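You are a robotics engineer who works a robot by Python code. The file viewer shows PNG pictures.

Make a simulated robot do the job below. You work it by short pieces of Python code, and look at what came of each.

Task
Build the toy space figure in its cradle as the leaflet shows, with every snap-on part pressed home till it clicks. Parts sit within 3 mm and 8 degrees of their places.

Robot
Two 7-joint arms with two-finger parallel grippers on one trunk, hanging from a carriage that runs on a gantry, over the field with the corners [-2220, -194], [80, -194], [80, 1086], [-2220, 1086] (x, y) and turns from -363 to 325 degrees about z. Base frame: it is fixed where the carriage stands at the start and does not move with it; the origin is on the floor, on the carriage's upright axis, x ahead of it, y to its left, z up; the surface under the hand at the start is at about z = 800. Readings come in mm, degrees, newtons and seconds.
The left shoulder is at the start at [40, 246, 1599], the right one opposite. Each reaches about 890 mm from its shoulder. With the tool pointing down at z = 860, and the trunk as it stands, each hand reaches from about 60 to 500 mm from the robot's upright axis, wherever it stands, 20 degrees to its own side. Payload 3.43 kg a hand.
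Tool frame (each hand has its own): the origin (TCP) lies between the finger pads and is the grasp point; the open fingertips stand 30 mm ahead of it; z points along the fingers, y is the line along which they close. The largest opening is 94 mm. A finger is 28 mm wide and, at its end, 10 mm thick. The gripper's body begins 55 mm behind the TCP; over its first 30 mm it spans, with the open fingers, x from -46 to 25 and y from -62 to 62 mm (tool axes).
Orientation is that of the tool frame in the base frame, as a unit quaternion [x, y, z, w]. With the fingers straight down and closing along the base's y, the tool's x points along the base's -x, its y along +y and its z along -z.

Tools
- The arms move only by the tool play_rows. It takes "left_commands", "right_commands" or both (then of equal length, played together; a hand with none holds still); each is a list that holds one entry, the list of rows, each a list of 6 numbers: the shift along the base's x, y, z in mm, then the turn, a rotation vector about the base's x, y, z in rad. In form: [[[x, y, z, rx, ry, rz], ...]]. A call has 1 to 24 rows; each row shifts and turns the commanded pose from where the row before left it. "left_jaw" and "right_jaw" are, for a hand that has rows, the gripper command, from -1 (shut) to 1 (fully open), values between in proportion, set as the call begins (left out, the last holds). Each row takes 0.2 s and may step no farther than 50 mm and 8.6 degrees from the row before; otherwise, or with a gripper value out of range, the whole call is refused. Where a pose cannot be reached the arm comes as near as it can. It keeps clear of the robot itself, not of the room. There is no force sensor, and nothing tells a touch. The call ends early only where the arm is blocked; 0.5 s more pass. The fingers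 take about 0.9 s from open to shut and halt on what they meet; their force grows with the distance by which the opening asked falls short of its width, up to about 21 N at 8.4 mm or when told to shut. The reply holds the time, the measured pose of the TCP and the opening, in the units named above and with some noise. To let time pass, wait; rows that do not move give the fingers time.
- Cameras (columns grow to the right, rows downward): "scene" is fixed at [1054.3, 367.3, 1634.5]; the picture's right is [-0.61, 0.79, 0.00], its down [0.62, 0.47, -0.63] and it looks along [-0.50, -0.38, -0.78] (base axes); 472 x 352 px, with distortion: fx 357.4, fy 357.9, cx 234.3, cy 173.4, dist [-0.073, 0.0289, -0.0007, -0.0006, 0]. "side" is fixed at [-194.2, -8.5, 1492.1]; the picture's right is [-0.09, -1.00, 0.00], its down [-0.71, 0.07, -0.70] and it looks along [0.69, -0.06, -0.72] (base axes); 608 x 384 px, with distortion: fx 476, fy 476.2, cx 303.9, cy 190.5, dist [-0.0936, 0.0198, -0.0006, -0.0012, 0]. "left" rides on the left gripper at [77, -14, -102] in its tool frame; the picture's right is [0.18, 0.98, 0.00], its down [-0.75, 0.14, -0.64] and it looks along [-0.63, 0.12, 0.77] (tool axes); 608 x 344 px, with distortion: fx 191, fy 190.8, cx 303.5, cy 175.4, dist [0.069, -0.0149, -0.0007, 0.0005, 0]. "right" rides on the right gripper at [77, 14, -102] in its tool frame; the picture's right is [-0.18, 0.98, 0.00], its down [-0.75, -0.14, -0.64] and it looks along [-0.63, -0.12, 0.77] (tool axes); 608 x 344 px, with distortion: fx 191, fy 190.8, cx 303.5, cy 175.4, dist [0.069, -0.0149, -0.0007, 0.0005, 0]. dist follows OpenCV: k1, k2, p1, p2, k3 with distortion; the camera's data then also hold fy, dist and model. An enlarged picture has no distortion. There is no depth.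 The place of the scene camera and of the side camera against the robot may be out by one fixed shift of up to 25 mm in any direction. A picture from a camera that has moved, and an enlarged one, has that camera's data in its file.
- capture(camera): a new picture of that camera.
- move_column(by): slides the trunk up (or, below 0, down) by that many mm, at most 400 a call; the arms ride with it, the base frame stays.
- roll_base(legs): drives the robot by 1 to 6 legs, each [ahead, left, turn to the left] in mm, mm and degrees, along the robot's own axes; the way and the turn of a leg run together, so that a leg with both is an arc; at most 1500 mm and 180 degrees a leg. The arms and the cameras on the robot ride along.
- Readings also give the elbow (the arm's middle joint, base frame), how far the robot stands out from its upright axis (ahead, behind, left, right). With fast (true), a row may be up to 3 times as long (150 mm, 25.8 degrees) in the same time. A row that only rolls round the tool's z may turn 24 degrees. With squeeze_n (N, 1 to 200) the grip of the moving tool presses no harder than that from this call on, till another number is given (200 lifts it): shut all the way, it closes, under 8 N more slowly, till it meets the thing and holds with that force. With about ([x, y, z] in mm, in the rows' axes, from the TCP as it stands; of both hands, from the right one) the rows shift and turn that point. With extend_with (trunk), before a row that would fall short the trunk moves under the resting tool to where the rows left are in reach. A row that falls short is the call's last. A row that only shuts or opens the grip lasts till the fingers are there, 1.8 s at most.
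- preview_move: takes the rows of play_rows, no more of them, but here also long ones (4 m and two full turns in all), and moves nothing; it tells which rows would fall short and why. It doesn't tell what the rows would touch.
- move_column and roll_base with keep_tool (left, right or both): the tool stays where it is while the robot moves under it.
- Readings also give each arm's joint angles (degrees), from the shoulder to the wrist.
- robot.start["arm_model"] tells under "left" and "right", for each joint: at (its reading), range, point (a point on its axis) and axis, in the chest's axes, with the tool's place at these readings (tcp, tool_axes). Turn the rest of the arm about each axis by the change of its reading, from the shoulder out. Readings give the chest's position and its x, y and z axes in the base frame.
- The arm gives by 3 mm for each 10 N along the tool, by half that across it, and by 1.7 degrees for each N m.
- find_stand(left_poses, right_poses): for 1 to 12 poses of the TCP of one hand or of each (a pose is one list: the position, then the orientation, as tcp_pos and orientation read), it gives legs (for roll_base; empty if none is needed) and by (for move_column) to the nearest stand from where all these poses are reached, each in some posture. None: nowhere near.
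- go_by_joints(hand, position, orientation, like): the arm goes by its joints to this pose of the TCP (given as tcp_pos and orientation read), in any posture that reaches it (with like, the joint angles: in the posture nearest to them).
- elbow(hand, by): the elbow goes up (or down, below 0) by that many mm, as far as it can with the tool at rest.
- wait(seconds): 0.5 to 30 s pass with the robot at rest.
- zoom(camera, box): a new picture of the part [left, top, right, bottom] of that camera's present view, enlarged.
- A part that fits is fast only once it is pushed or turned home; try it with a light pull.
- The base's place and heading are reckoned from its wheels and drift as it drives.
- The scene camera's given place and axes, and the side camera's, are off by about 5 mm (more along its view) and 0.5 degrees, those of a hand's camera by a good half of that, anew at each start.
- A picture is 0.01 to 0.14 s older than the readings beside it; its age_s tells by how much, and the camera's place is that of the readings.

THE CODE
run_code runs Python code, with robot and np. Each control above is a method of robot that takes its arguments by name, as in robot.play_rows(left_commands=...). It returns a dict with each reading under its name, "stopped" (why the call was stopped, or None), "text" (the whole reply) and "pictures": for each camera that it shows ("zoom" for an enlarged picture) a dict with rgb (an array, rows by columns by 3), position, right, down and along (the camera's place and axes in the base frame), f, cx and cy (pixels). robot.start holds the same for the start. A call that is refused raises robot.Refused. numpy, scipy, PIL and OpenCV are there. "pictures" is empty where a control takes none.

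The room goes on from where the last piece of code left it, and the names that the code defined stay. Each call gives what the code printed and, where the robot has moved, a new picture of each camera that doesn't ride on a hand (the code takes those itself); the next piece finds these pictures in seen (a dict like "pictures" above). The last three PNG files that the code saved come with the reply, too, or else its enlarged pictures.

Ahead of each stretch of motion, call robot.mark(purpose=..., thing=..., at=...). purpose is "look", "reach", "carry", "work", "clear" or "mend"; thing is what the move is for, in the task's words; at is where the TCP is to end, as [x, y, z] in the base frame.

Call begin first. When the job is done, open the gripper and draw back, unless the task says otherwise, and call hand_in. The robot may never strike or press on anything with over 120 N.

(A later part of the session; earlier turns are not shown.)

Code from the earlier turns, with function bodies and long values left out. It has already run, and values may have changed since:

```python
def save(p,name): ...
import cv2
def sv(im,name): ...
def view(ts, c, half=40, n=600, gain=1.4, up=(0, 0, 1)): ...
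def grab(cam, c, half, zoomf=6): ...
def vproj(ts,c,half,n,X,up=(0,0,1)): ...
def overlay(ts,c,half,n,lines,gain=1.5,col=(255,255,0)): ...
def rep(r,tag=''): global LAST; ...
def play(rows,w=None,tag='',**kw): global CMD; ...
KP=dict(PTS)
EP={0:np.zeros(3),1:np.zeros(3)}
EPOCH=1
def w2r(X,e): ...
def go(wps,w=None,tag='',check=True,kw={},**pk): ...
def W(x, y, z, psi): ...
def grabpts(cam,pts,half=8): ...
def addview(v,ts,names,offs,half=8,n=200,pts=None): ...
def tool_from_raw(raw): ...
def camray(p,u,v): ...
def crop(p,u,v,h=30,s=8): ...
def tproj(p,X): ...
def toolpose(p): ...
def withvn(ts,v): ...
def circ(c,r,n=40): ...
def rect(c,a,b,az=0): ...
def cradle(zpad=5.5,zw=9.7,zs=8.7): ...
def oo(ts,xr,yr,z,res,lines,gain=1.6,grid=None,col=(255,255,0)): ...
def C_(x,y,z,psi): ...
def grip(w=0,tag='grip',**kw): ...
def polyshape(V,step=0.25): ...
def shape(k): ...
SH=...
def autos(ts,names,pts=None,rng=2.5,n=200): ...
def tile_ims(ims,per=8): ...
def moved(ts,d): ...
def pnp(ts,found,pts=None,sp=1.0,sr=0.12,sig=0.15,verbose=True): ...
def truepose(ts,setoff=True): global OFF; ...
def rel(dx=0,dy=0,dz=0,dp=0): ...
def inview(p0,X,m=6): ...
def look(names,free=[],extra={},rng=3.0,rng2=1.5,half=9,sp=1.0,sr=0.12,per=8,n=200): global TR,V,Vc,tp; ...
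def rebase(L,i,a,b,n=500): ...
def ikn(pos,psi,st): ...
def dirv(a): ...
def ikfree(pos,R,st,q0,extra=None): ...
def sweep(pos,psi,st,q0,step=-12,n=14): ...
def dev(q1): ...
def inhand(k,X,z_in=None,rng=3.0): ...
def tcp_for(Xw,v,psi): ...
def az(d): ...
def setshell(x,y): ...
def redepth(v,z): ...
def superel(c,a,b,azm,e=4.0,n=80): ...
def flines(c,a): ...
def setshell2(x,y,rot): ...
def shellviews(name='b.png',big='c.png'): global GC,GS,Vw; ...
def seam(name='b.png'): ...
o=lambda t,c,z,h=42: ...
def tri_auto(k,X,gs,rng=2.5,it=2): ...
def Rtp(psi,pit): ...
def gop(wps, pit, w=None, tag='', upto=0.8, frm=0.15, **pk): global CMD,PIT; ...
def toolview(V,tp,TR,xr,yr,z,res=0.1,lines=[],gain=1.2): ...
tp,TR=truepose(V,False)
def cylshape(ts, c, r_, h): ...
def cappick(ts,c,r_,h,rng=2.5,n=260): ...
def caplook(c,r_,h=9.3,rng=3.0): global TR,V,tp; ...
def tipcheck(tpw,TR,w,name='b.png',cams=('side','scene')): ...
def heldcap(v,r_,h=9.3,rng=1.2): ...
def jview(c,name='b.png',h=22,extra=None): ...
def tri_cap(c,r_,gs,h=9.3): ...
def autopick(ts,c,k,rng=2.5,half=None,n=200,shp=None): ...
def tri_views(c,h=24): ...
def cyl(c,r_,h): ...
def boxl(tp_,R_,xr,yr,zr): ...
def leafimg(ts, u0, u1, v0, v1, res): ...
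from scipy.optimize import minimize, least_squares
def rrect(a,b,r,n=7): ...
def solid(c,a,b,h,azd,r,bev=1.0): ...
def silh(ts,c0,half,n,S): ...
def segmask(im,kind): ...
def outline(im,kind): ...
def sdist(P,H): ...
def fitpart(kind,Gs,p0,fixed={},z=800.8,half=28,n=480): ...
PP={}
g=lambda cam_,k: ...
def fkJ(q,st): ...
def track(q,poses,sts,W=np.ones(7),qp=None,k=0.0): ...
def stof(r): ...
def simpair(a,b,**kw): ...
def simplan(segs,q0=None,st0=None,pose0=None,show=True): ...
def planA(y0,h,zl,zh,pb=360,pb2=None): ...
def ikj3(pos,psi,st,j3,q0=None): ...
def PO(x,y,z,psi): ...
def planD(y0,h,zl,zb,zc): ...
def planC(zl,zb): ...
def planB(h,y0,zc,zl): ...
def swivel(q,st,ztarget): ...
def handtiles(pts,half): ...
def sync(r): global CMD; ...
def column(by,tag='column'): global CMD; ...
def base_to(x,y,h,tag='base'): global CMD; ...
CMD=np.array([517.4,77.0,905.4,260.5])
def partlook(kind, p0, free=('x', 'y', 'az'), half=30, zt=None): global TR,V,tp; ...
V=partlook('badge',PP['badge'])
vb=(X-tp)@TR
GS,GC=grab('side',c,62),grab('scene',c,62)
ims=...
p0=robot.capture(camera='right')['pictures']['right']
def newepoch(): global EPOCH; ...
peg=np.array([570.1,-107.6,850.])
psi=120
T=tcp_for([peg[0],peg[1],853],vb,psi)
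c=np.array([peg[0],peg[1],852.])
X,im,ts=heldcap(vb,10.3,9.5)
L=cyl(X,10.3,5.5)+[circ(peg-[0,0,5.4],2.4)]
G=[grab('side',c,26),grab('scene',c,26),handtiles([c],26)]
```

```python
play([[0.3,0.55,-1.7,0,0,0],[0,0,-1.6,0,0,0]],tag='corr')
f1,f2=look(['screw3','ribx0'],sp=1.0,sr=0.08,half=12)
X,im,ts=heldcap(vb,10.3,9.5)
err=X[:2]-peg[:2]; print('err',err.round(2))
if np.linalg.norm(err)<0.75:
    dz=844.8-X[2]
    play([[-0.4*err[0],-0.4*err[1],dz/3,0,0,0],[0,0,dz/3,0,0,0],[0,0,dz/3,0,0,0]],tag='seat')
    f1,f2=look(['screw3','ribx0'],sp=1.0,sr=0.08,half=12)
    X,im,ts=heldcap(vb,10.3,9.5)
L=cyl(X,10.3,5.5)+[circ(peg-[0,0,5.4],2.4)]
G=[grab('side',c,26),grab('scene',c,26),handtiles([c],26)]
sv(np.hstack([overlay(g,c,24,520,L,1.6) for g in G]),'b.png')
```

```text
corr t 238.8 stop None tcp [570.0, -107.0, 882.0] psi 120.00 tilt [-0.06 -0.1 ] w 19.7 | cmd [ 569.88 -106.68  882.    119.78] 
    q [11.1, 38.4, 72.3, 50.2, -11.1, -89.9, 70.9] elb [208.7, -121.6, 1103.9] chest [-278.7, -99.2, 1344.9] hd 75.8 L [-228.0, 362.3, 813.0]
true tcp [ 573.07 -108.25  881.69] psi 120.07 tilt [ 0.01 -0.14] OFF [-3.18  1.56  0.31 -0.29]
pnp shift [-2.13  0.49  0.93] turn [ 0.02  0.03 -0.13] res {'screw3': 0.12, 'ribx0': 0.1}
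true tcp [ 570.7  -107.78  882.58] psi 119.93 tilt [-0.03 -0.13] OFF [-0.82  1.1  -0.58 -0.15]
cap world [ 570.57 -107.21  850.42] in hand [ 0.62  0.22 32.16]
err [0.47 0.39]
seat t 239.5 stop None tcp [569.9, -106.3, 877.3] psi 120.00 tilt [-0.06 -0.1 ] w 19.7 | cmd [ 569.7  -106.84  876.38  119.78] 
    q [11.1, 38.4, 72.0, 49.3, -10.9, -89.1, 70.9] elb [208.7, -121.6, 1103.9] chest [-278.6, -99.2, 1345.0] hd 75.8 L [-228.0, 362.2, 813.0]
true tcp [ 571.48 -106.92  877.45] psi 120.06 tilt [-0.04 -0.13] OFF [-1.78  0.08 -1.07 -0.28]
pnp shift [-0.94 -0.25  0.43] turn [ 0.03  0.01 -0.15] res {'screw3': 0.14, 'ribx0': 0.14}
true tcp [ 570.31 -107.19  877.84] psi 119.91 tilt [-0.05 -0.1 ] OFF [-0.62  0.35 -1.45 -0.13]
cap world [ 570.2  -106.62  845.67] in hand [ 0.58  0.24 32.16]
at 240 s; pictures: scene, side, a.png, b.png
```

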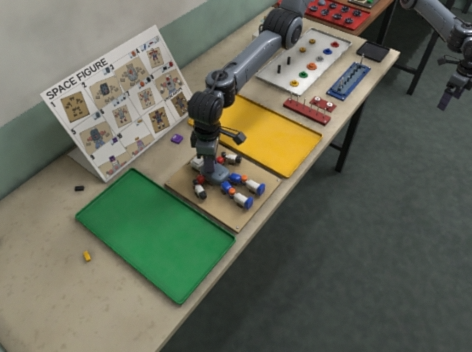

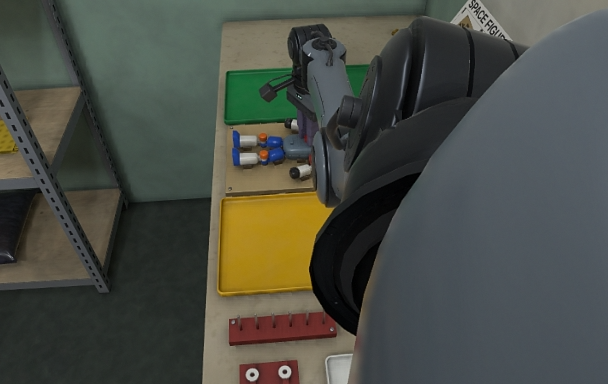

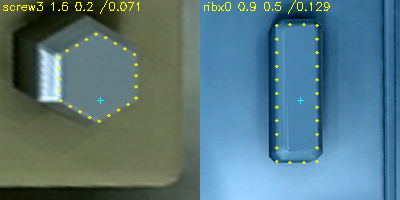

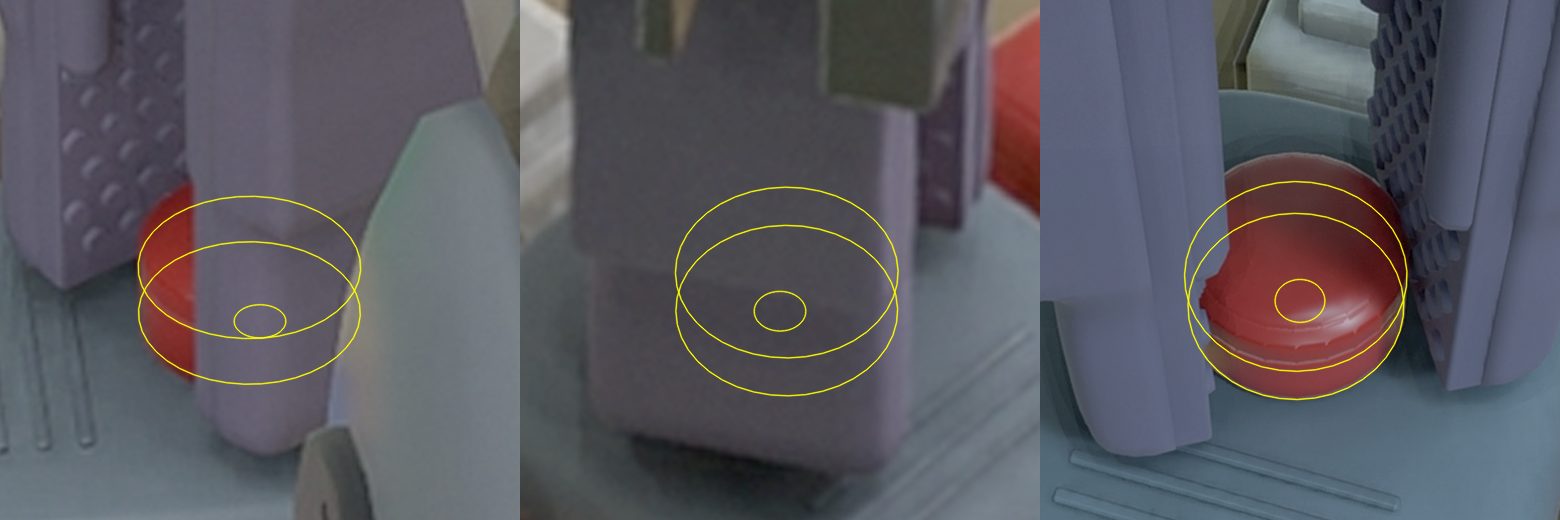

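```python
robot.mark(purpose='work',thing='red badge (press home)',at=[570.3,-107.8,876.6])
play([[0,-0.5,-2,0,0,0],[0,0,-2.1,0,0,0],[0,0,-2.1,0,0,0],[0,0,0,0,0,0]],tag='press')
f1,f2=look(['screw3','ribx0'],sp=1.0,sr=0.08,half=12)
X,im,ts=heldcap(vb,10.3,9.5)
c2=np.array([570,-95,846.])
def snap3(c2,h=34): return np.hstack([view(g,c2,h,520,1.6) for g in (grab('side',c2,h+2),grab('scene',c2,h+2),handtiles([c2],h))])
PRESS=snap3(c2); sv(PRESS,'b.png')
TVp=toolview(handtiles([tp+TR@[20,0,32]],40),tp,TR,(-15,55),(-35,35),32,0.14)
```

```text
press t 240.4 stop None tcp [572.1, -107.7, 875.6] psi 120.00 tilt [-0.06 -0.1 ] w 19.7 | cmd [ 569.7  -107.34  870.18  119.78] 
    q [11.1, 38.7, 72.1, 48.6, -10.8, -88.8, 70.7] elb [211.4, -120.6, 1102.7] chest [-278.4, -99.0, 1345.1] hd 75.9 L [-227.5, 362.5, 812.9]
true tcp [ 572.68 -107.69  876.08] psi 120.02 tilt [-0.12 -0.1 ] OFF [-2.99  0.35 -5.89 -0.24]
pnp shift [-1.79 -0.08 -0.19] turn [-0.01  0.02  0.03] res {'screw3': 0.05, 'ribx0': 0.07}
true tcp [ 570.89 -107.79  875.9 ] psi 120.05 tilt [-0.14 -0.12] OFF [-1.2   0.45 -5.72 -0.27]
cap world [ 570.71 -107.35  843.74] in hand [ 0.49  0.16 32.17]
at 240 s; pictures: scene, side, a.png, b.png
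```

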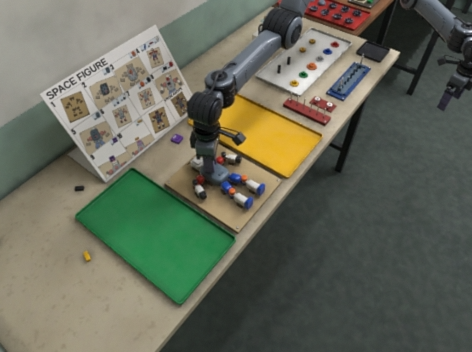

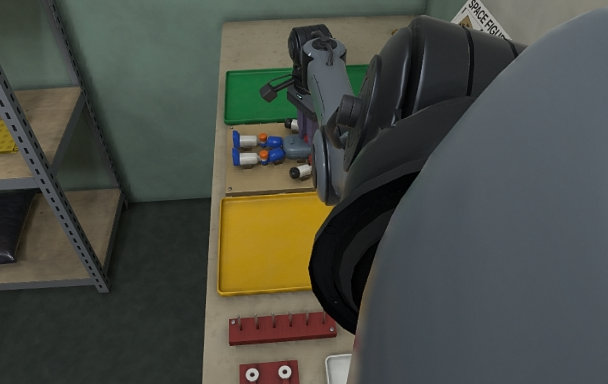

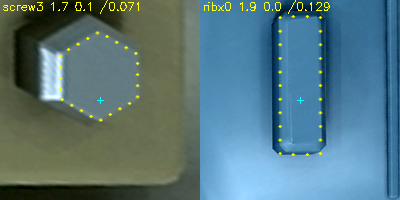

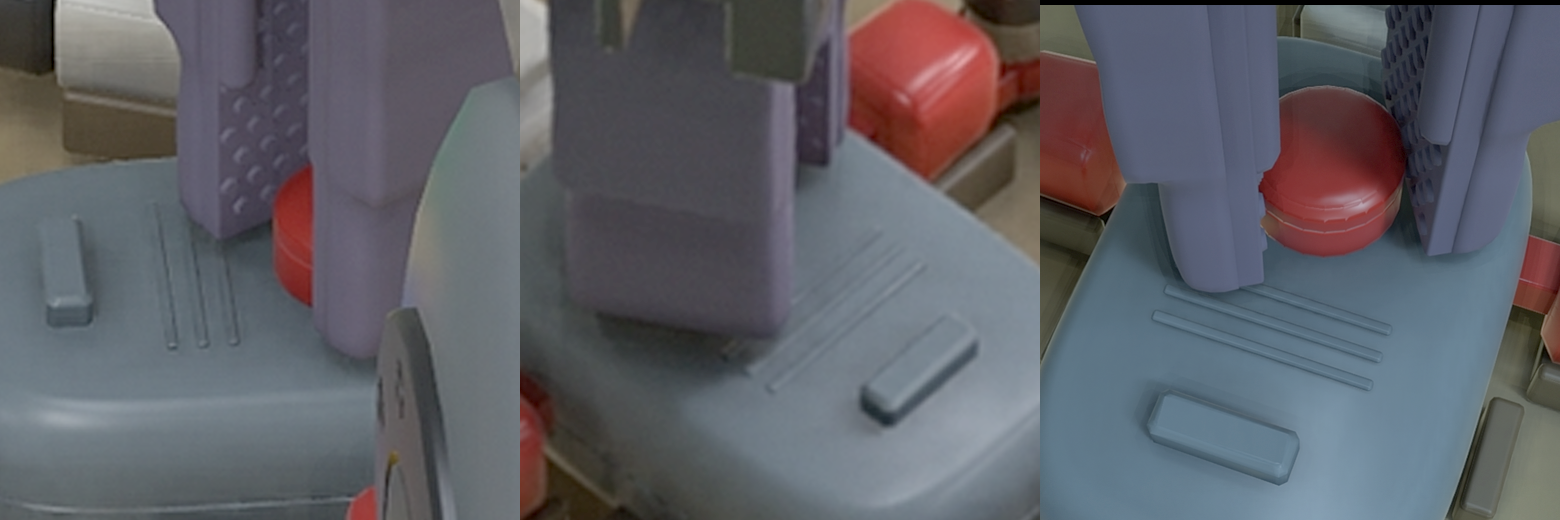

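```python
robot.mark(purpose='work',thing='red badge (light pull)',at=[570.3,-107.8,878.3])
play([[0,0,2.0,0,0,0]]*4,tag='pull')
f1,f2=look(['screw3'],free=['ribx0'],sp=1.0,sr=0.05,half=12)
X,im,ts=heldcap(vb,10.3,9.5)
sv(np.vstack([PRESS,snap3(c2)]),'b.png')
TVq=toolview(handtiles([tp+TR@[20,0,32]],40),tp,TR,(-15,55),(-35,35),32,0.14)
sv(np.hstack([TVp,TVq]),'c.png')
X_,e=tri_auto('ribx',KP['ribx0']+[0,0,1.5],(grab('side',KP['ribx0'],18),grab('scene',KP['ribx0'],18)),2.0); print('rib now',X_.round(2),e)
```

```text
pull t 241.5 stop None tcp [569.5, -106.3, 876.3] psi 120.00 tilt [ 0.14 -0.21] w 19.7 | cmd [ 569.7  -107.34  878.18  119.78] 
    q [11.0, 38.2, 72.1, 49.7, -10.7, -89.2, 70.8] elb [210.0, -122.2, 1101.2] chest [-278.6, -99.2, 1344.8] hd 75.8 L [-227.9, 362.3, 813.2]
true tcp [ 571.54 -107.53  876.75] psi 120.13 tilt [-0.   -0.04] OFF [-1.84  0.19  1.43 -0.35]
pnp shift [-2.27 -0.09  0.82] turn [-0.01  0.01 -0.01] res {'screw3': 0.03}
true tcp [ 569.24 -107.64  877.57] psi 120.12 tilt [-0.01 -0.04] OFF [ 0.46  0.3   0.61 -0.34]
ribx0 [568.79 -69.34 847.02] moved [-1.24 -0.24]
cap world [ 569.19 -107.14  845.41] in hand [ 0.47  0.22 32.16]
rib now [569.34 -69.03 848.1 ] [0.03, 0.03]
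at 242 s; pictures: scene, side, a.png, b.png, c.png
```

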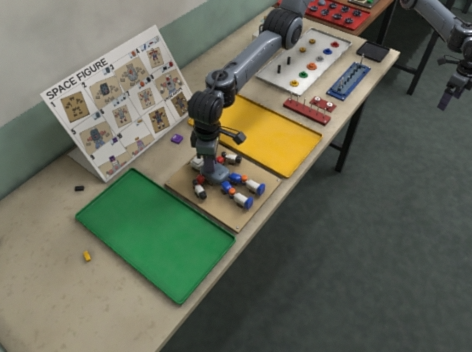

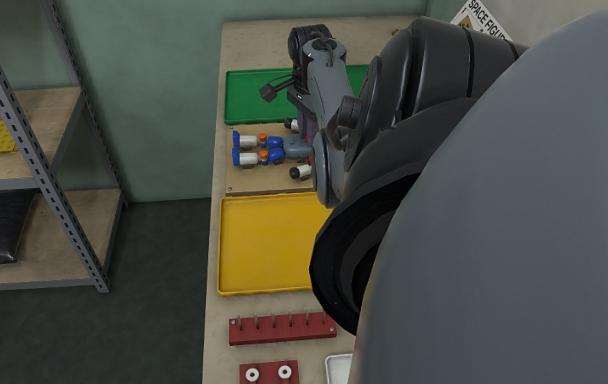

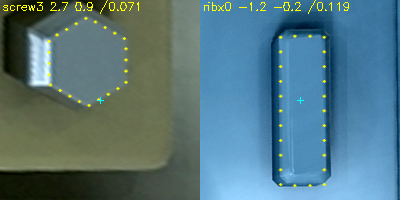

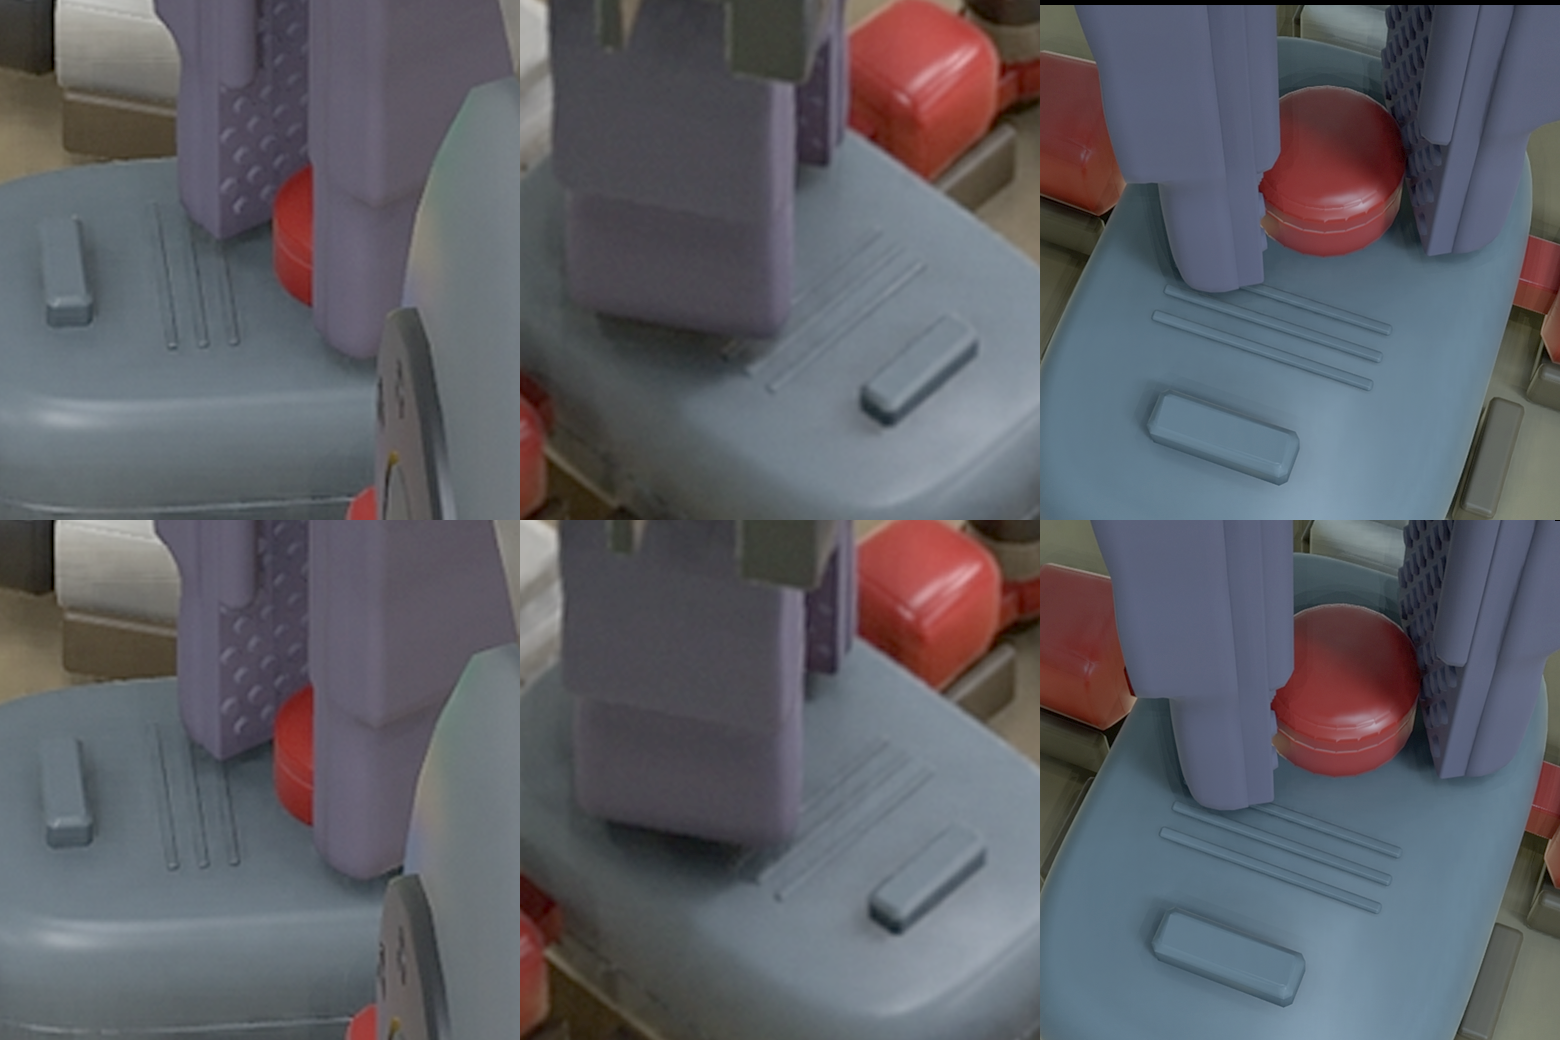

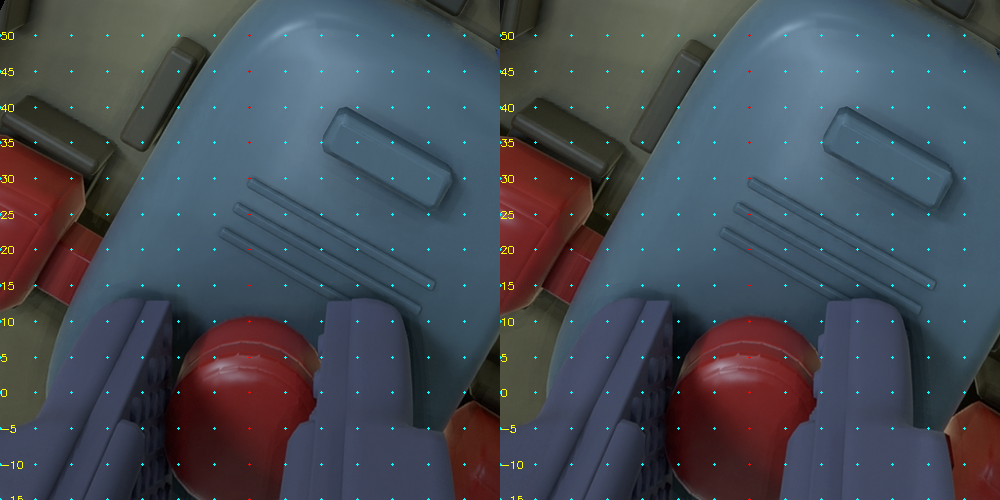

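```python
robot.mark(purpose='clear',thing='red badge',at=[570,-107.8,903])
play([[0.3,0,-1.2,0,0,0],[0,0,-1.1,0,0,0]],tag='down')
grip(32,'open')
go([rel(dz=28)],w=39,tag='lift',acc=12)
bt=np.array([PP['belt']['x'],PP['belt']['y'],800.8])
robot.mark(purpose='reach',thing='black belt block',at=[843,-387,833])
base_to(40,-110,62)
c=np.array([570,-110,848.])
GC=grab('scene',c,62)
cl=np.array([790,-395,880.])
gl=grab('scene',cl,120,3)
edge=np.array([[781,-341,805],[781,-485,1055.]])
sv(np.hstack([view(GC,c,60,700,1.5),overlay(gl,cl,120,700,[edge],1.5)]),'a.png')
save(robot.capture(camera='right')['pictures']['right'],'b.png')
```

```text
down t 242.2 stop None tcp [569.0, -106.3, 875.5] psi 120.00 tilt [-0.06 -0.1 ] w 19.7 | cmd [ 570.   -107.34  875.88  119.78] 
    q [11.0, 38.4, 72.1, 49.3, -10.7, -89.0, 70.7] elb [210.2, -124.9, 1104.3] chest [-278.6, -99.2, 1345.0] hd 75.8 L [-228.0, 362.3, 813.1]
open t 243.0 stop None tcp [570.6, -106.8, 874.5] psi 120.00 tilt [-0.06 -0.1 ] w 31.8 | cmd [ 570.   -107.34  875.88  119.78] 
    q [11.0, 38.4, 72.0, 49.1, -10.7, -88.8, 70.7] elb [211.1, -121.4, 1104.5] chest [-278.7, -99.2, 1344.9] hd 75.8 L [-228.0, 362.3, 813.0]
lift t 244.1 stop None tcp [569.6, -106.4, 902.8] psi 120.00 tilt [-0.06 -0.1 ] w 38.8 | cmd [ 570.   -107.34  903.88  119.78] 
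    q [11.4, 37.9, 72.7, 54.2, -10.8, -93.7, 70.4] elb [210.8, -121.6, 1101.1] chest [-278.7, -99.2, 1344.9] hd 75.8 L [-228.2, 362.3, 813.0]
base t 246.6 stop None tcp [866.7, -313.2, 903.7] psi 106.67 tilt [ 0.02 -0.16] w 38.8 | cmd [ 868.07 -307.89  903.88  106.68] 
    q [11.4, 38.0, 72.8, 54.1, -10.8, -93.6, 70.4] elb [511.0, -241.1, 1097.6] chest [43.3, -107.6, 1343.8] hd 62.7 L [199.4, 328.8, 813.1]
at 247 s; pictures: scene, side, a.png, b.png
```

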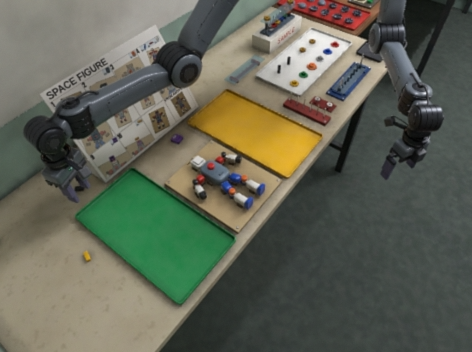

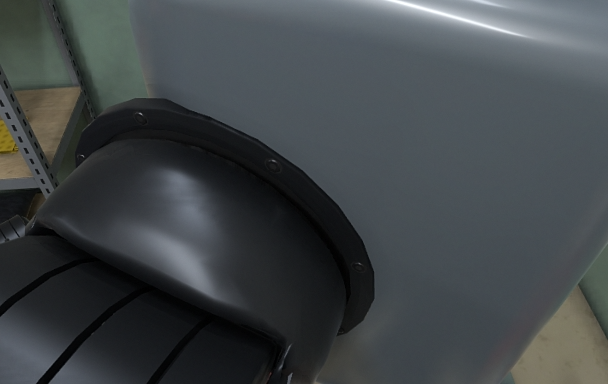

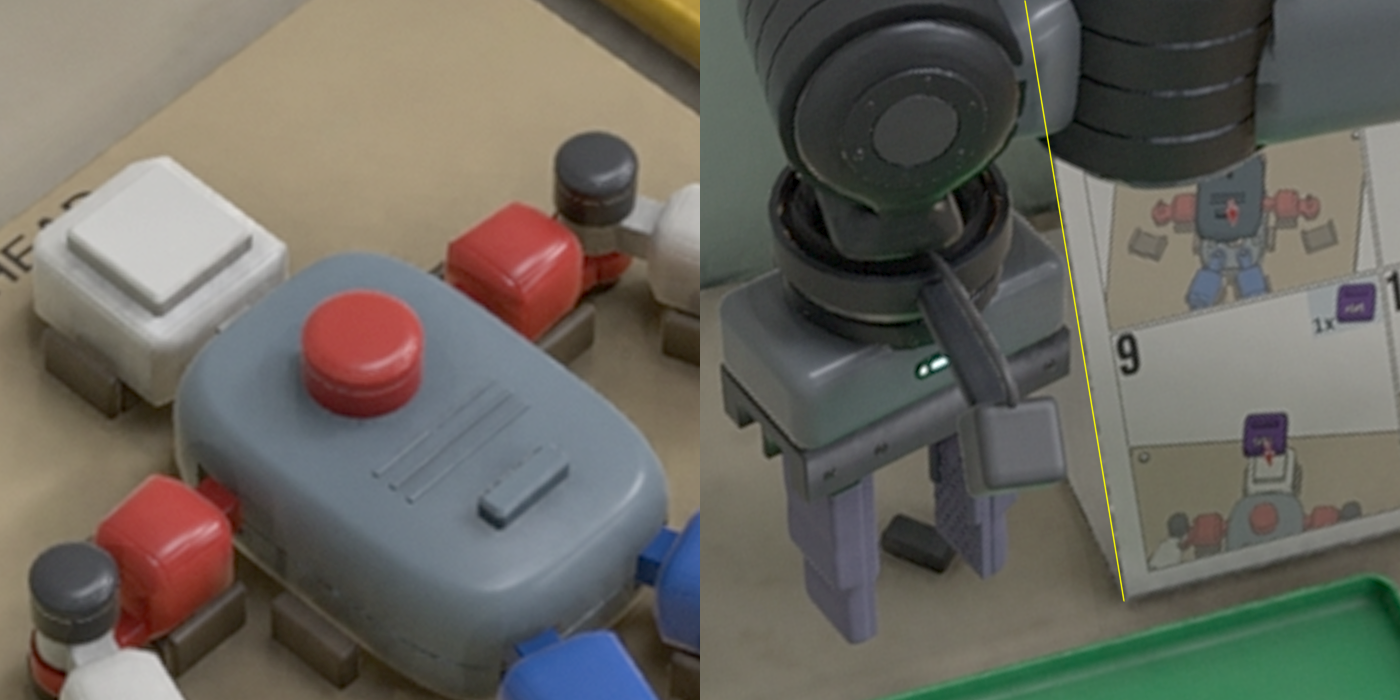

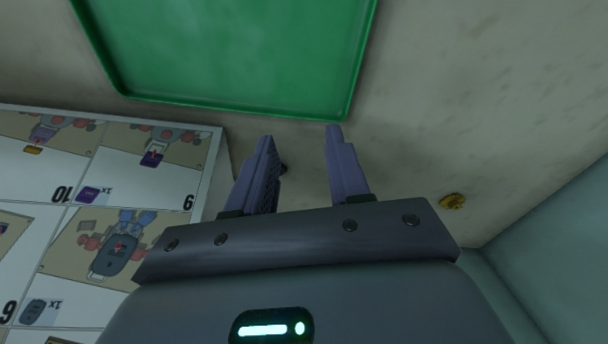

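```python
CMD=np.array([866.5,-313.2,903.9,106.55])
cc=np.array([810,-365,805.])
Vh=grabpts('right',[cc],55); truepose(Vh,False)
S=solid(bt,26,14.3,7.5,134,2.5,0.8); Lb=[np.vstack([S[0],S[0][:1]]),np.vstack([S[3],S[3][:1]]),edge]
gl=grab('scene',cc,60)
sv(np.hstack([oo(g,[755,865],[-420,-310],803,0.16,Lb,grid=10) for g in (Vh,gl)]),'a.png')
```

```text
true tcp [ 868.58 -314.44  904.19] psi 106.63 tilt [-0.04 -0.21] OFF [-2.08  1.24 -0.29 -0.08]
at 247 s; pictures: a.png
```

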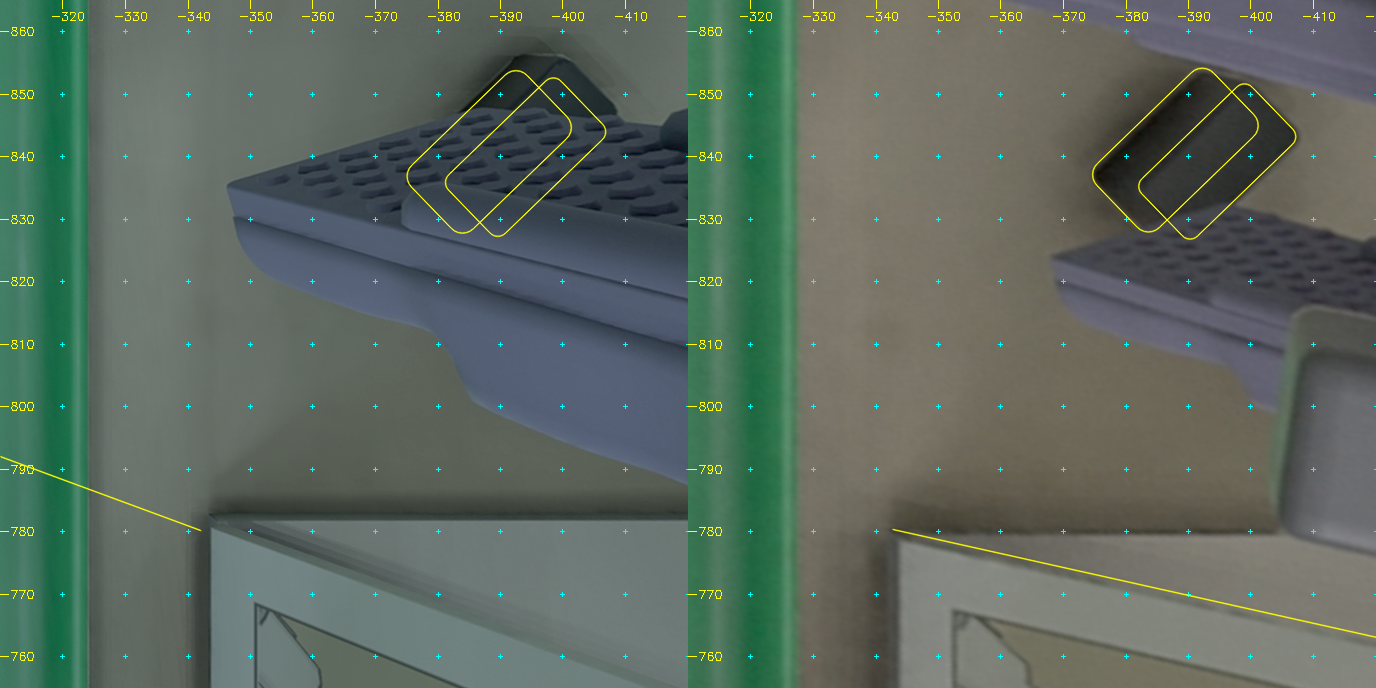

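```python
e=EP[EPOCH].copy(); e[:2]+=[-2.2,0.8]; EPOCH=max(EP)+1; EP[EPOCH]=e
OFF=np.array([0.5,0.2,0.1,-0.1]); psi=44
T=tcp_for(bt,np.array([-3.5,0,32.3]),psi); print(T)
go([C_(T[0],T[1],T[2]+18,psi)],tag='hover belt')
def fitbox(ts,c,a,b,h,azd,r,bev=0.8,rng=3.0,arng=4.0,half=24,n=480,mask=None,show=True):
    # edge-based fit of (x,y,az) of a rounded box standing on z=c[2]; silhouette only
    c=np.array(c,float); c0=c+[0,0,h/2]
    im=view(ts,c0,half,n,1.6); g=cv2.GaussianBlur(im.astype(np.float32),(0,0),1.3)
    gu=cv2.Sobel(g,cv2.CV_32F,1,0); gv=cv2.Sobel(g,cv2.CV_32F,0,1); sc=np.percentile(np.sqrt((gu**2+gv**2).sum(-1)),90)
    def pts(v):
        H=silh(ts,c0,half,n,solid(c+[v[0],v[1],0],a,b,h,azd+v[2],r,bev)); H=np.vstack([H,H[:1]])
        s=np.r_[0,np.cumsum(np.linalg.norm(np.diff(H,axis=0),axis=1))]; u=np.linspace(0,s[-1],160,endpoint=False)
        P=np.stack([np.interp(u,s,H[:,j]) for j in(0,1)],1); Tn=np.roll(P,-1,0)-np.roll(P,1,0); N=np.stack([Tn[:,1],-Tn[:,0]],1); return P,N/np.linalg.norm(N,axis=1)[:,None]
    def score(P,N):
        U,W=P[None,:,0].astype(np.float32),P[None,:,1].astype(np.float32)
        m=np.linalg.norm(cv2.remap(gu,U,W,cv2.INTER_LINEAR)[0]*N[:,:1]+cv2.remap(gv,U,W,cv2.INTER_LINEAR)[0]*N[:,1:],axis=-1); return (m/(m+sc)).mean()
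    J=np.stack([vproj(ts,c0,half,n,np.array([c0+d]))[0]-vproj(ts,c0,half,n,np.array([c0]))[0] for d in([1,0,0],[0,1,0])],1)
    best=(-1,None)
    for da in np.arange(-arng,arng+0.01,1.0):
        P,N=pts([0,0,da])
        for dx in np.arange(-rng,rng+0.01,0.25):
            for dy in np.arange(-rng,rng+0.01,0.25):
                s=score(P+J@[dx,dy],N)
                if s>best[0]: best=(s,[dx,dy,da])
    v=minimize(lambda v:-score(*pts(v)),best[1],method='Nelder-Mead',options=dict(xatol=0.02,fatol=1e-5,initial_simplex=np.array(best[1])+np.r_[[[0,0,0]],np.diag([.15,.15,.5])])).x
    im=np.ascontiguousarray(im)
    for p in pts(v)[0][::3]: cv2.circle(im,(int(p[0]*16),int(p[1]*16)),14,(255,255,0),-1,cv2.LINE_AA,4)
    return c+[v[0],v[1],0],azd+v[2],im
def toolaz(): return np.degrees(np.arctan2(TR[1,0],TR[0,0]))
V=partlook('belt',PP['belt'])
X,a_,im=fitbox(V,bt,26,14,7.6,134,2.5); v=(X-tp)@TR
print('seen at',(X-bt).round(2),'az %.2f'%a_,'in hand',v.round(2),'rel az %.2f'%(a_-toolaz()))
sv(im,'a.png')
```

```text
[ 843.05302725 -387.42539875  833.1       ]
hover belt t 249.2 stop None tcp [842.8, -386.2, 850.4] psi 44.05 tilt [0. 0.] w 38.8 | cmd [ 843.55 -387.23  851.2    43.9 ] 
    q [9.8, 40.2, 78.0, 42.9, 18.5, -83.7, 99.3] elb [516.9, -255.1, 1110.9] chest [43.4, -107.6, 1343.8] hd 62.7 L [199.4, 328.8, 813.0]
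true tcp [ 842.76 -386.24  851.39] psi 44.15 tilt [-0.02  0.05] OFF [ 0.8  -0.99 -0.19 -0.25]
seen at [0.3  0.72 0.  ] az 134.34 in hand [-3.41  0.79 50.1 ] rel az 90.19
at 249 s; pictures: scene, side, a.png
```

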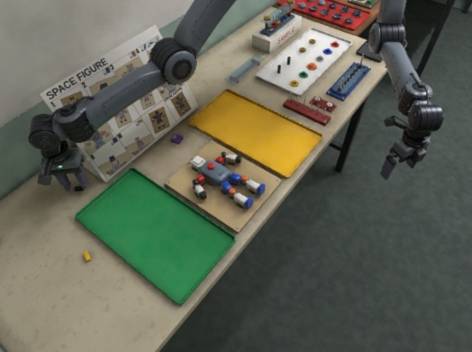

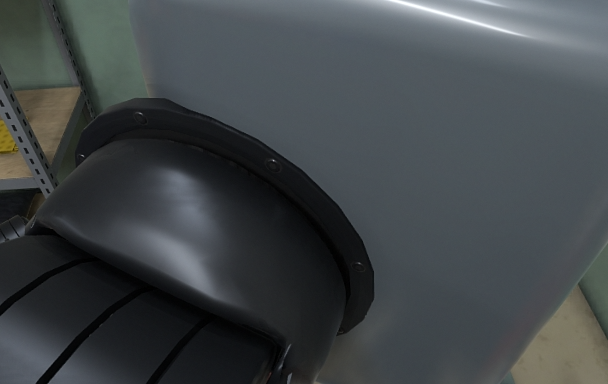

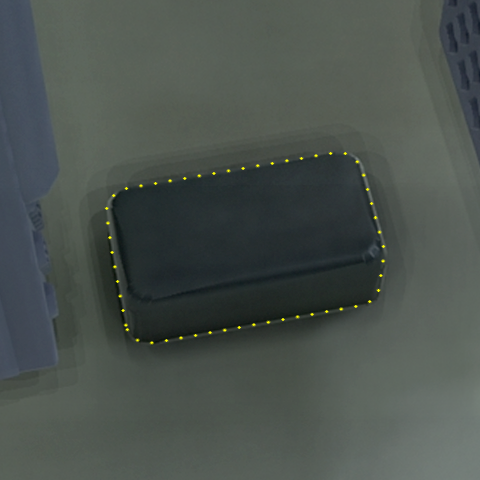

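```python
go([[CMD[0]+0.3,CMD[1]-0.3,833.1,CMD[3]]],tag='down',acc=8)
grip(0,'grip')
V=partlook('belt',PP['belt'])
X,a_,im=fitbox(V,tp+TR@[-3.4,0,0]-[0,0,tp[2]-800.8],26,14,7.6,134,2.5,rng=2.0); vt=(X-tp)@TR; azt=a_-toolaz()
print('seen at',(X-bt).round(2),'az %.2f'%a_,'in hand',vt.round(2),'rel az %.2f'%azt)
sv(np.hstack([im,view(grab('scene',bt+[0,0,8],30),bt+[0,0,8],28,480,1.6)]),'a.png')
```

```text
down t 250.2 stop None tcp [845.1, -387.8, 830.6] psi 44.05 tilt [0. 0.] w 38.8 | cmd [ 843.85 -387.53  833.1    43.9 ] 
    q [10.6, 41.9, 79.0, 36.7, 17.2, -79.2, 99.8] elb [523.9, -257.3, 1119.5] chest [43.4, -107.7, 1343.8] hd 62.7 L [199.3, 328.7, 813.0]
grip t 251.4 stop None tcp [845.2, -387.6, 830.4] psi 44.05 tilt [0. 0.] w 25.5 | cmd [ 843.85 -387.53  833.1    43.9 ] 
    q [10.6, 41.9, 79.0, 36.7, 17.2, -79.2, 99.8] elb [523.9, -257.3, 1119.5] chest [43.4, -107.6, 1343.8] hd 62.7 L [199.4, 328.8, 813.0]
true tcp [ 843.9  -386.08  831.46] psi 44.08 tilt [-0.08  0.04] OFF [-0.05 -1.45  1.64 -0.18]
seen at [1.01 1.6  0.  ] az 134.20 in hand [-3.190e+00 -2.000e-02  3.076e+01] rel az 90.12
at 251 s; pictures: scene, side, a.png
```

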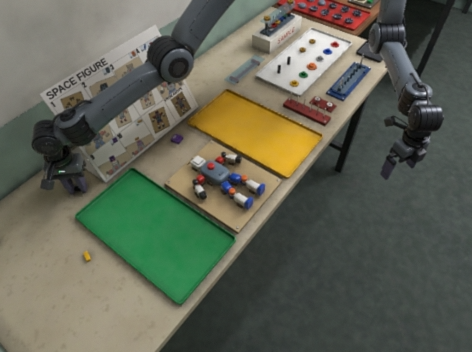

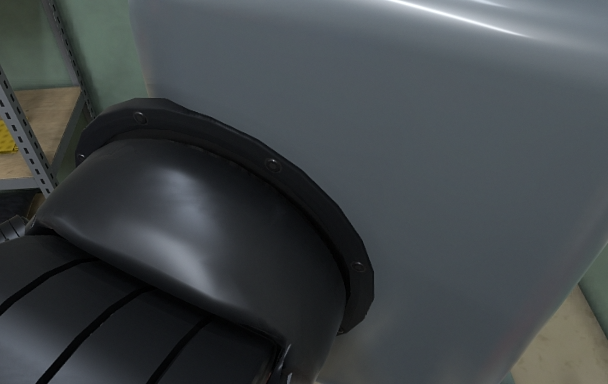

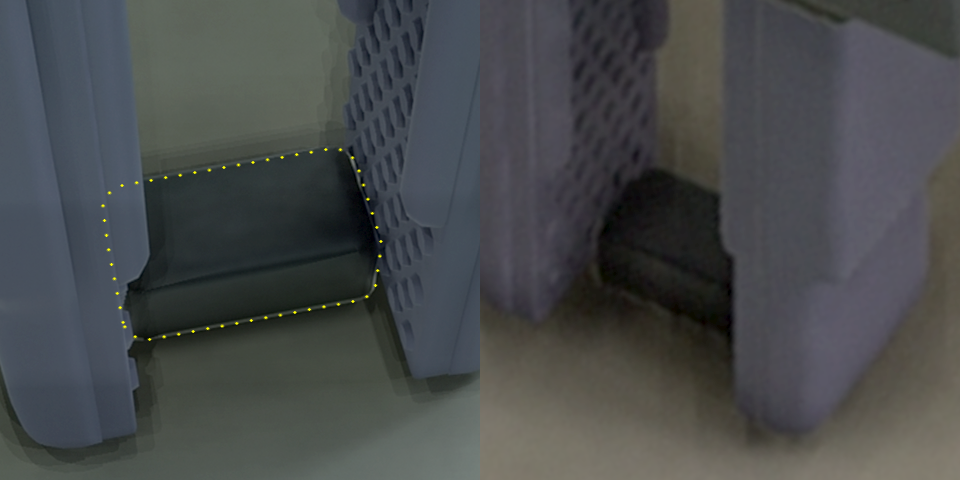

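```python
robot.mark(purpose='carry',thing='black belt block',at=[570,-66,874])
go([rel(dz=22,dy=4,dx=1),C_(862,-315,902,76.5)],tag='lift',blend=12)
base_to(-258,-72,76)
sync(LAST); CMD[2]=902.1
c=np.array([570,-90,846.])
GS,GC=grab('side',c,62),grab('scene',c,62)
sv(np.hstack([view(g,c,60,700,1.5) for g in (GS,GC)]),'b.png')
save(robot.capture(camera='right')['pictures']['right'],'c.png')
f1,f2=look(['screw1','screw3'],rng=6.0,half=14,sp=4.0,sr=0.2)
```

```text
lift t 253.5 stop None tcp [863.3, -316.2, 899.7] psi 76.44 tilt [-0.18 -0.14] w 25.4 | cmd [ 862.5 -314.8  902.1   76.4] 
    q [12.1, 37.1, 69.3, 54.7, 9.0, -93.7, 83.6] elb [511.5, -232.1, 1099.9] chest [43.4, -107.6, 1343.8] hd 62.7 L [199.3, 328.9, 813.0]
base t 255.9 stop None tcp [591.6, -91.4, 901.3] psi 89.35 tilt [-0.08 -0.08] w 25.4 | cmd [590.21 -97.25 902.1   89.1 ] 
    q [12.1, 37.1, 69.3, 54.9, 9.1, -93.7, 83.6] elb [228.8, -91.8, 1096.8] chest [-254.4, -75.2, 1343.2] hd 75.4 L [-199.5, 385.1, 813.8]
true tcp [589.3  -90.86 901.24] psi 89.39 tilt [-0.12 -0.08] OFF [ 2.3  -0.54  0.86 -0.04]
pnp shift [ 0.52 -1.69 -0.96] turn [-0.01  0.05  0.07] res {'screw1': 0.01, 'screw3': 0.01}
true tcp [589.84 -92.59 900.3 ] psi 89.46 tilt [-0.17 -0.09] OFF [ 1.76  1.19  1.8  -0.11]
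at 256 s; pictures: scene, side, b.png, c.png, a.png
```

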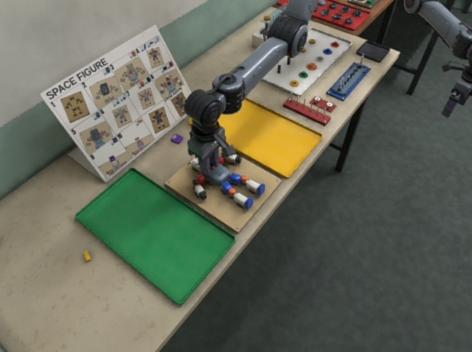

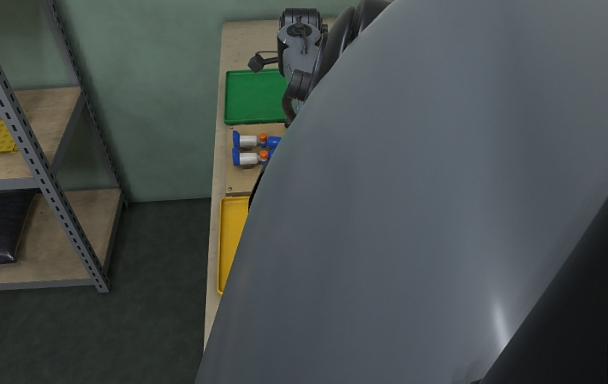

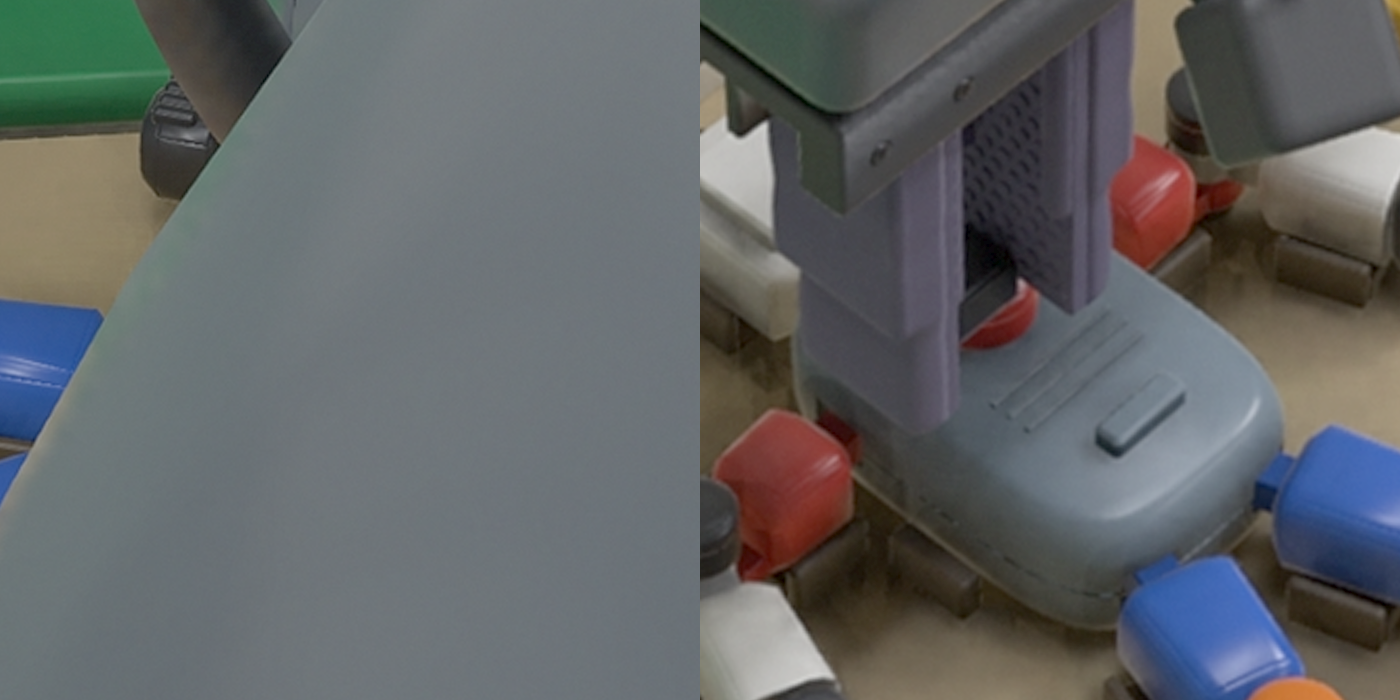

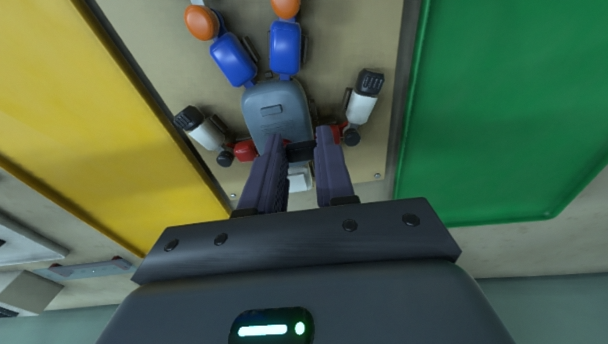

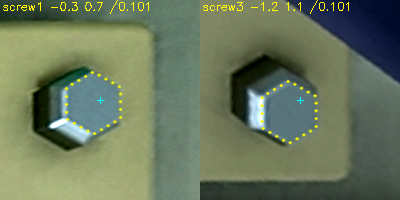

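```python
newepoch()
f1,f2=look(['screw1','screw3'],rng=3.0,half=12,sp=1.5,sr=0.08)
tpA=tp.copy(); psA=toolaz()
GH=handtiles([KP['ribx0'],np.array([541,-9.6,838]),np.array([598.3,-9.3,838]),KP['hstop0']],16)
X,e=tri_auto('ribx',KP['ribx0'],(GC,GH),1.5); print('rib tri',X.round(2),e)
ims=[]
for g in (GC,GH):
    Y,s,im=autopick(g,KP['ribx0'],'ribx',1.5,n=300); print(Y.round(2)); ims.append(im)
Xr,ar,im=fitbox(GH,[570,-69.2,843.5],18,5.4,4.0,0,0.8,bev=0.6,rng=1.5,half=14); print('rib box',Xr.round(2),ar)
ims.append(cv2.resize(im,(300,300)))
for k,X0 in (('cap0',[541,-9.6,832.8]),('cap1',[598.3,-9.3,832.8])):
    X0=np.array(X0); Y,s,im=autopick(GH,X0,'cap',2.5,n=300); Y2=autopick(grab('scene',X0,20),X0,'cap',2.5)[0]; print(k,Y.round(2),'scene',Y2.round(2)); KP[k]=Y; ims.append(im)
Y,s,im=autopick(GH,KP['hstop0'],'hstop',2,n=300); print('hstop',Y.round(2),KP['hstop0']); ims.append(im)
sv(tile_ims(ims,3),'b.png')
```

```text
epoch 4 [ 0.04 -1.87  0.06]
true tcp [589.84 -92.59 901.24] psi 89.39 tilt [-0.12 -0.08] OFF [ 1.76  1.19  0.86 -0.04]
pnp shift [ 0.04 -0.04 -0.92] turn [0.01 0.04 0.05] res {'screw1': 0.06, 'screw3': 0.06}
true tcp [589.87 -92.63 900.32] psi 89.44 tilt [-0.16 -0.07] OFF [ 1.73  1.23  1.78 -0.09]
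rib tri [568.29 -70.27 844.52] [0.21, 0.21]
[569.87 -69.16 847.02]
[568.75 -69.22 847.02]
rib box [568.82 -69.26 843.5 ] 0.5110554189677334
cap0 [539.72  -9.28 832.8 ] scene [540.74  -9.42 832.8 ]
cap1 [596.6   -9.08 832.8 ] scene [597.36  -9.18 832.8 ]
hstop [569.89 -48.91 822.  ] [570.07312296 -48.90923636 822.        ]
at 256 s; pictures: a.png, b.png
```

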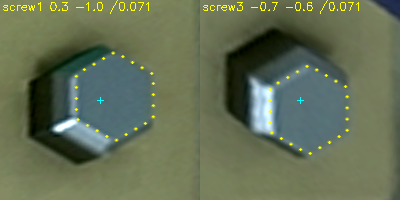

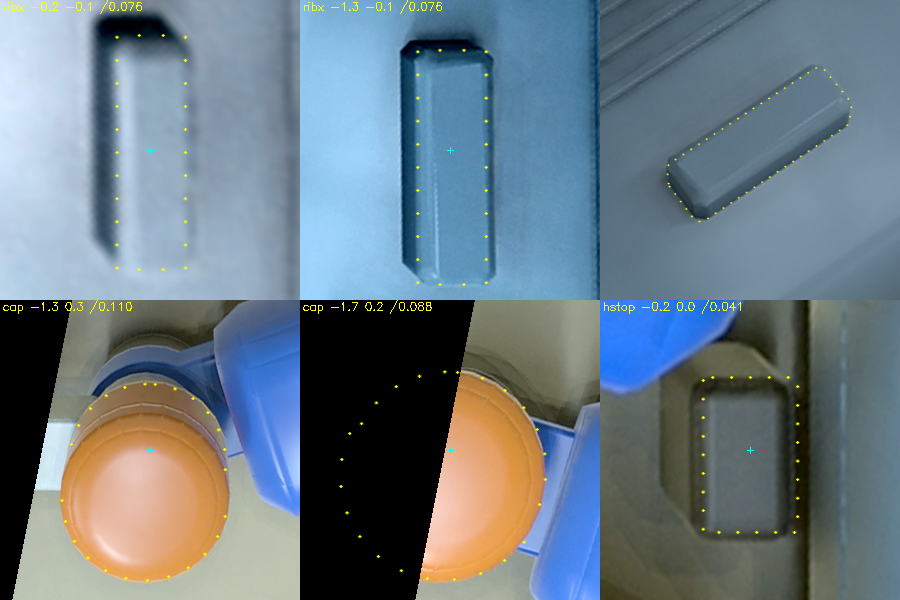

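```python
KP['cap0']=np.array([540.74,-9.4,832.8]); KP['cap1']=np.array([597.5,-9.2,832.8])
rib=np.array([569.83,-69.3,847.6])
e=EP[EPOCH].copy(); e[0]+=1.0; EPOCH=max(EP)+1; EP[EPOCH]=e
OFF=np.array([0.7,1.3,1.0,-0.1]); psi=90.1
vt[2]=30.2
T=tcp_for([rib[0],rib[1],850.8],vt,psi); print(T)
go([C_(T[0]+2,T[1]-3,T[2]+8,psi),C_(*T,psi)],tag='hover rib',blend=8,vend=8)
f1,f2=look(['cap0','cap1','screw1','screw3'],sp=1.0,sr=0.2,half=13)
def heldbox(v,relaz,a,b,h,r,half=26):
    c=tp+TR@v; ts=handtiles([c+[0,0,3]],half-4)
    X,a_,im=fitbox(ts,c,a,b,h,toolaz()+relaz,r,rng=1.0,arng=2,half=half); print('held world',X.round(2),'az %.2f'%a_,'in hand',((X-tp)@TR).round(2),'rel %.2f'%(a_-toolaz())); return X,a_,im
X,a_,im=heldbox(vt,90.1,26,14,7.6,2.5)
c=np.array([rib[0],rib[1],850.])
def sl(S): return [np.vstack([S[0],S[0][:1]]),np.vstack([S[3],S[3][:1]])]
L=sl(solid(X,26,14,7.6,a_,2.5,0.8))+sl(solid(rib-[0,0,4.1],18,5.4,4.1,0.2,0.8,0.6))
sv(np.hstack([im]+[overlay(g,c,24,480,L,1.7) for g in (grab('scene',c,26),handtiles([c],24))]),'b.png')
```

```text
[569.84710653 -66.10799944 881.        ]
hover rib t 256.9 stop None tcp [569.5, -65.6, 880.2] psi 89.84 tilt [-0.08 -0.08] w 25.4 | cmd [570.55 -64.81 882.    90.  ] 
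    q [11.9, 32.1, 67.1, 59.2, 10.5, -93.3, 84.6] elb [206.6, -79.9, 1081.1] chest [-254.7, -75.2, 1343.2] hd 75.4 L [-199.7, 385.2, 813.8]
true tcp [569.04 -67.62 879.36] psi 89.81 tilt [-0.03 -0.19] OFF [1.51 2.81 2.64 0.19]
pnp shift [-0.51  1.65  1.92] turn [-0.27 -0.16 -0.19] res {'cap0': 0.26, 'cap1': 0.24, 'screw1': 0.4, 'screw3': 0.61}
true tcp [568.55 -66.4  881.61] psi 89.61 tilt [ 0.13 -0.47] OFF [2.   1.59 0.39 0.39]
held world [568.83 -69.85 851.43] az 179.34 in hand [-3.2   0.24 30.2 ] rel 89.73
at 257 s; pictures: scene, side, a.png, b.png
```

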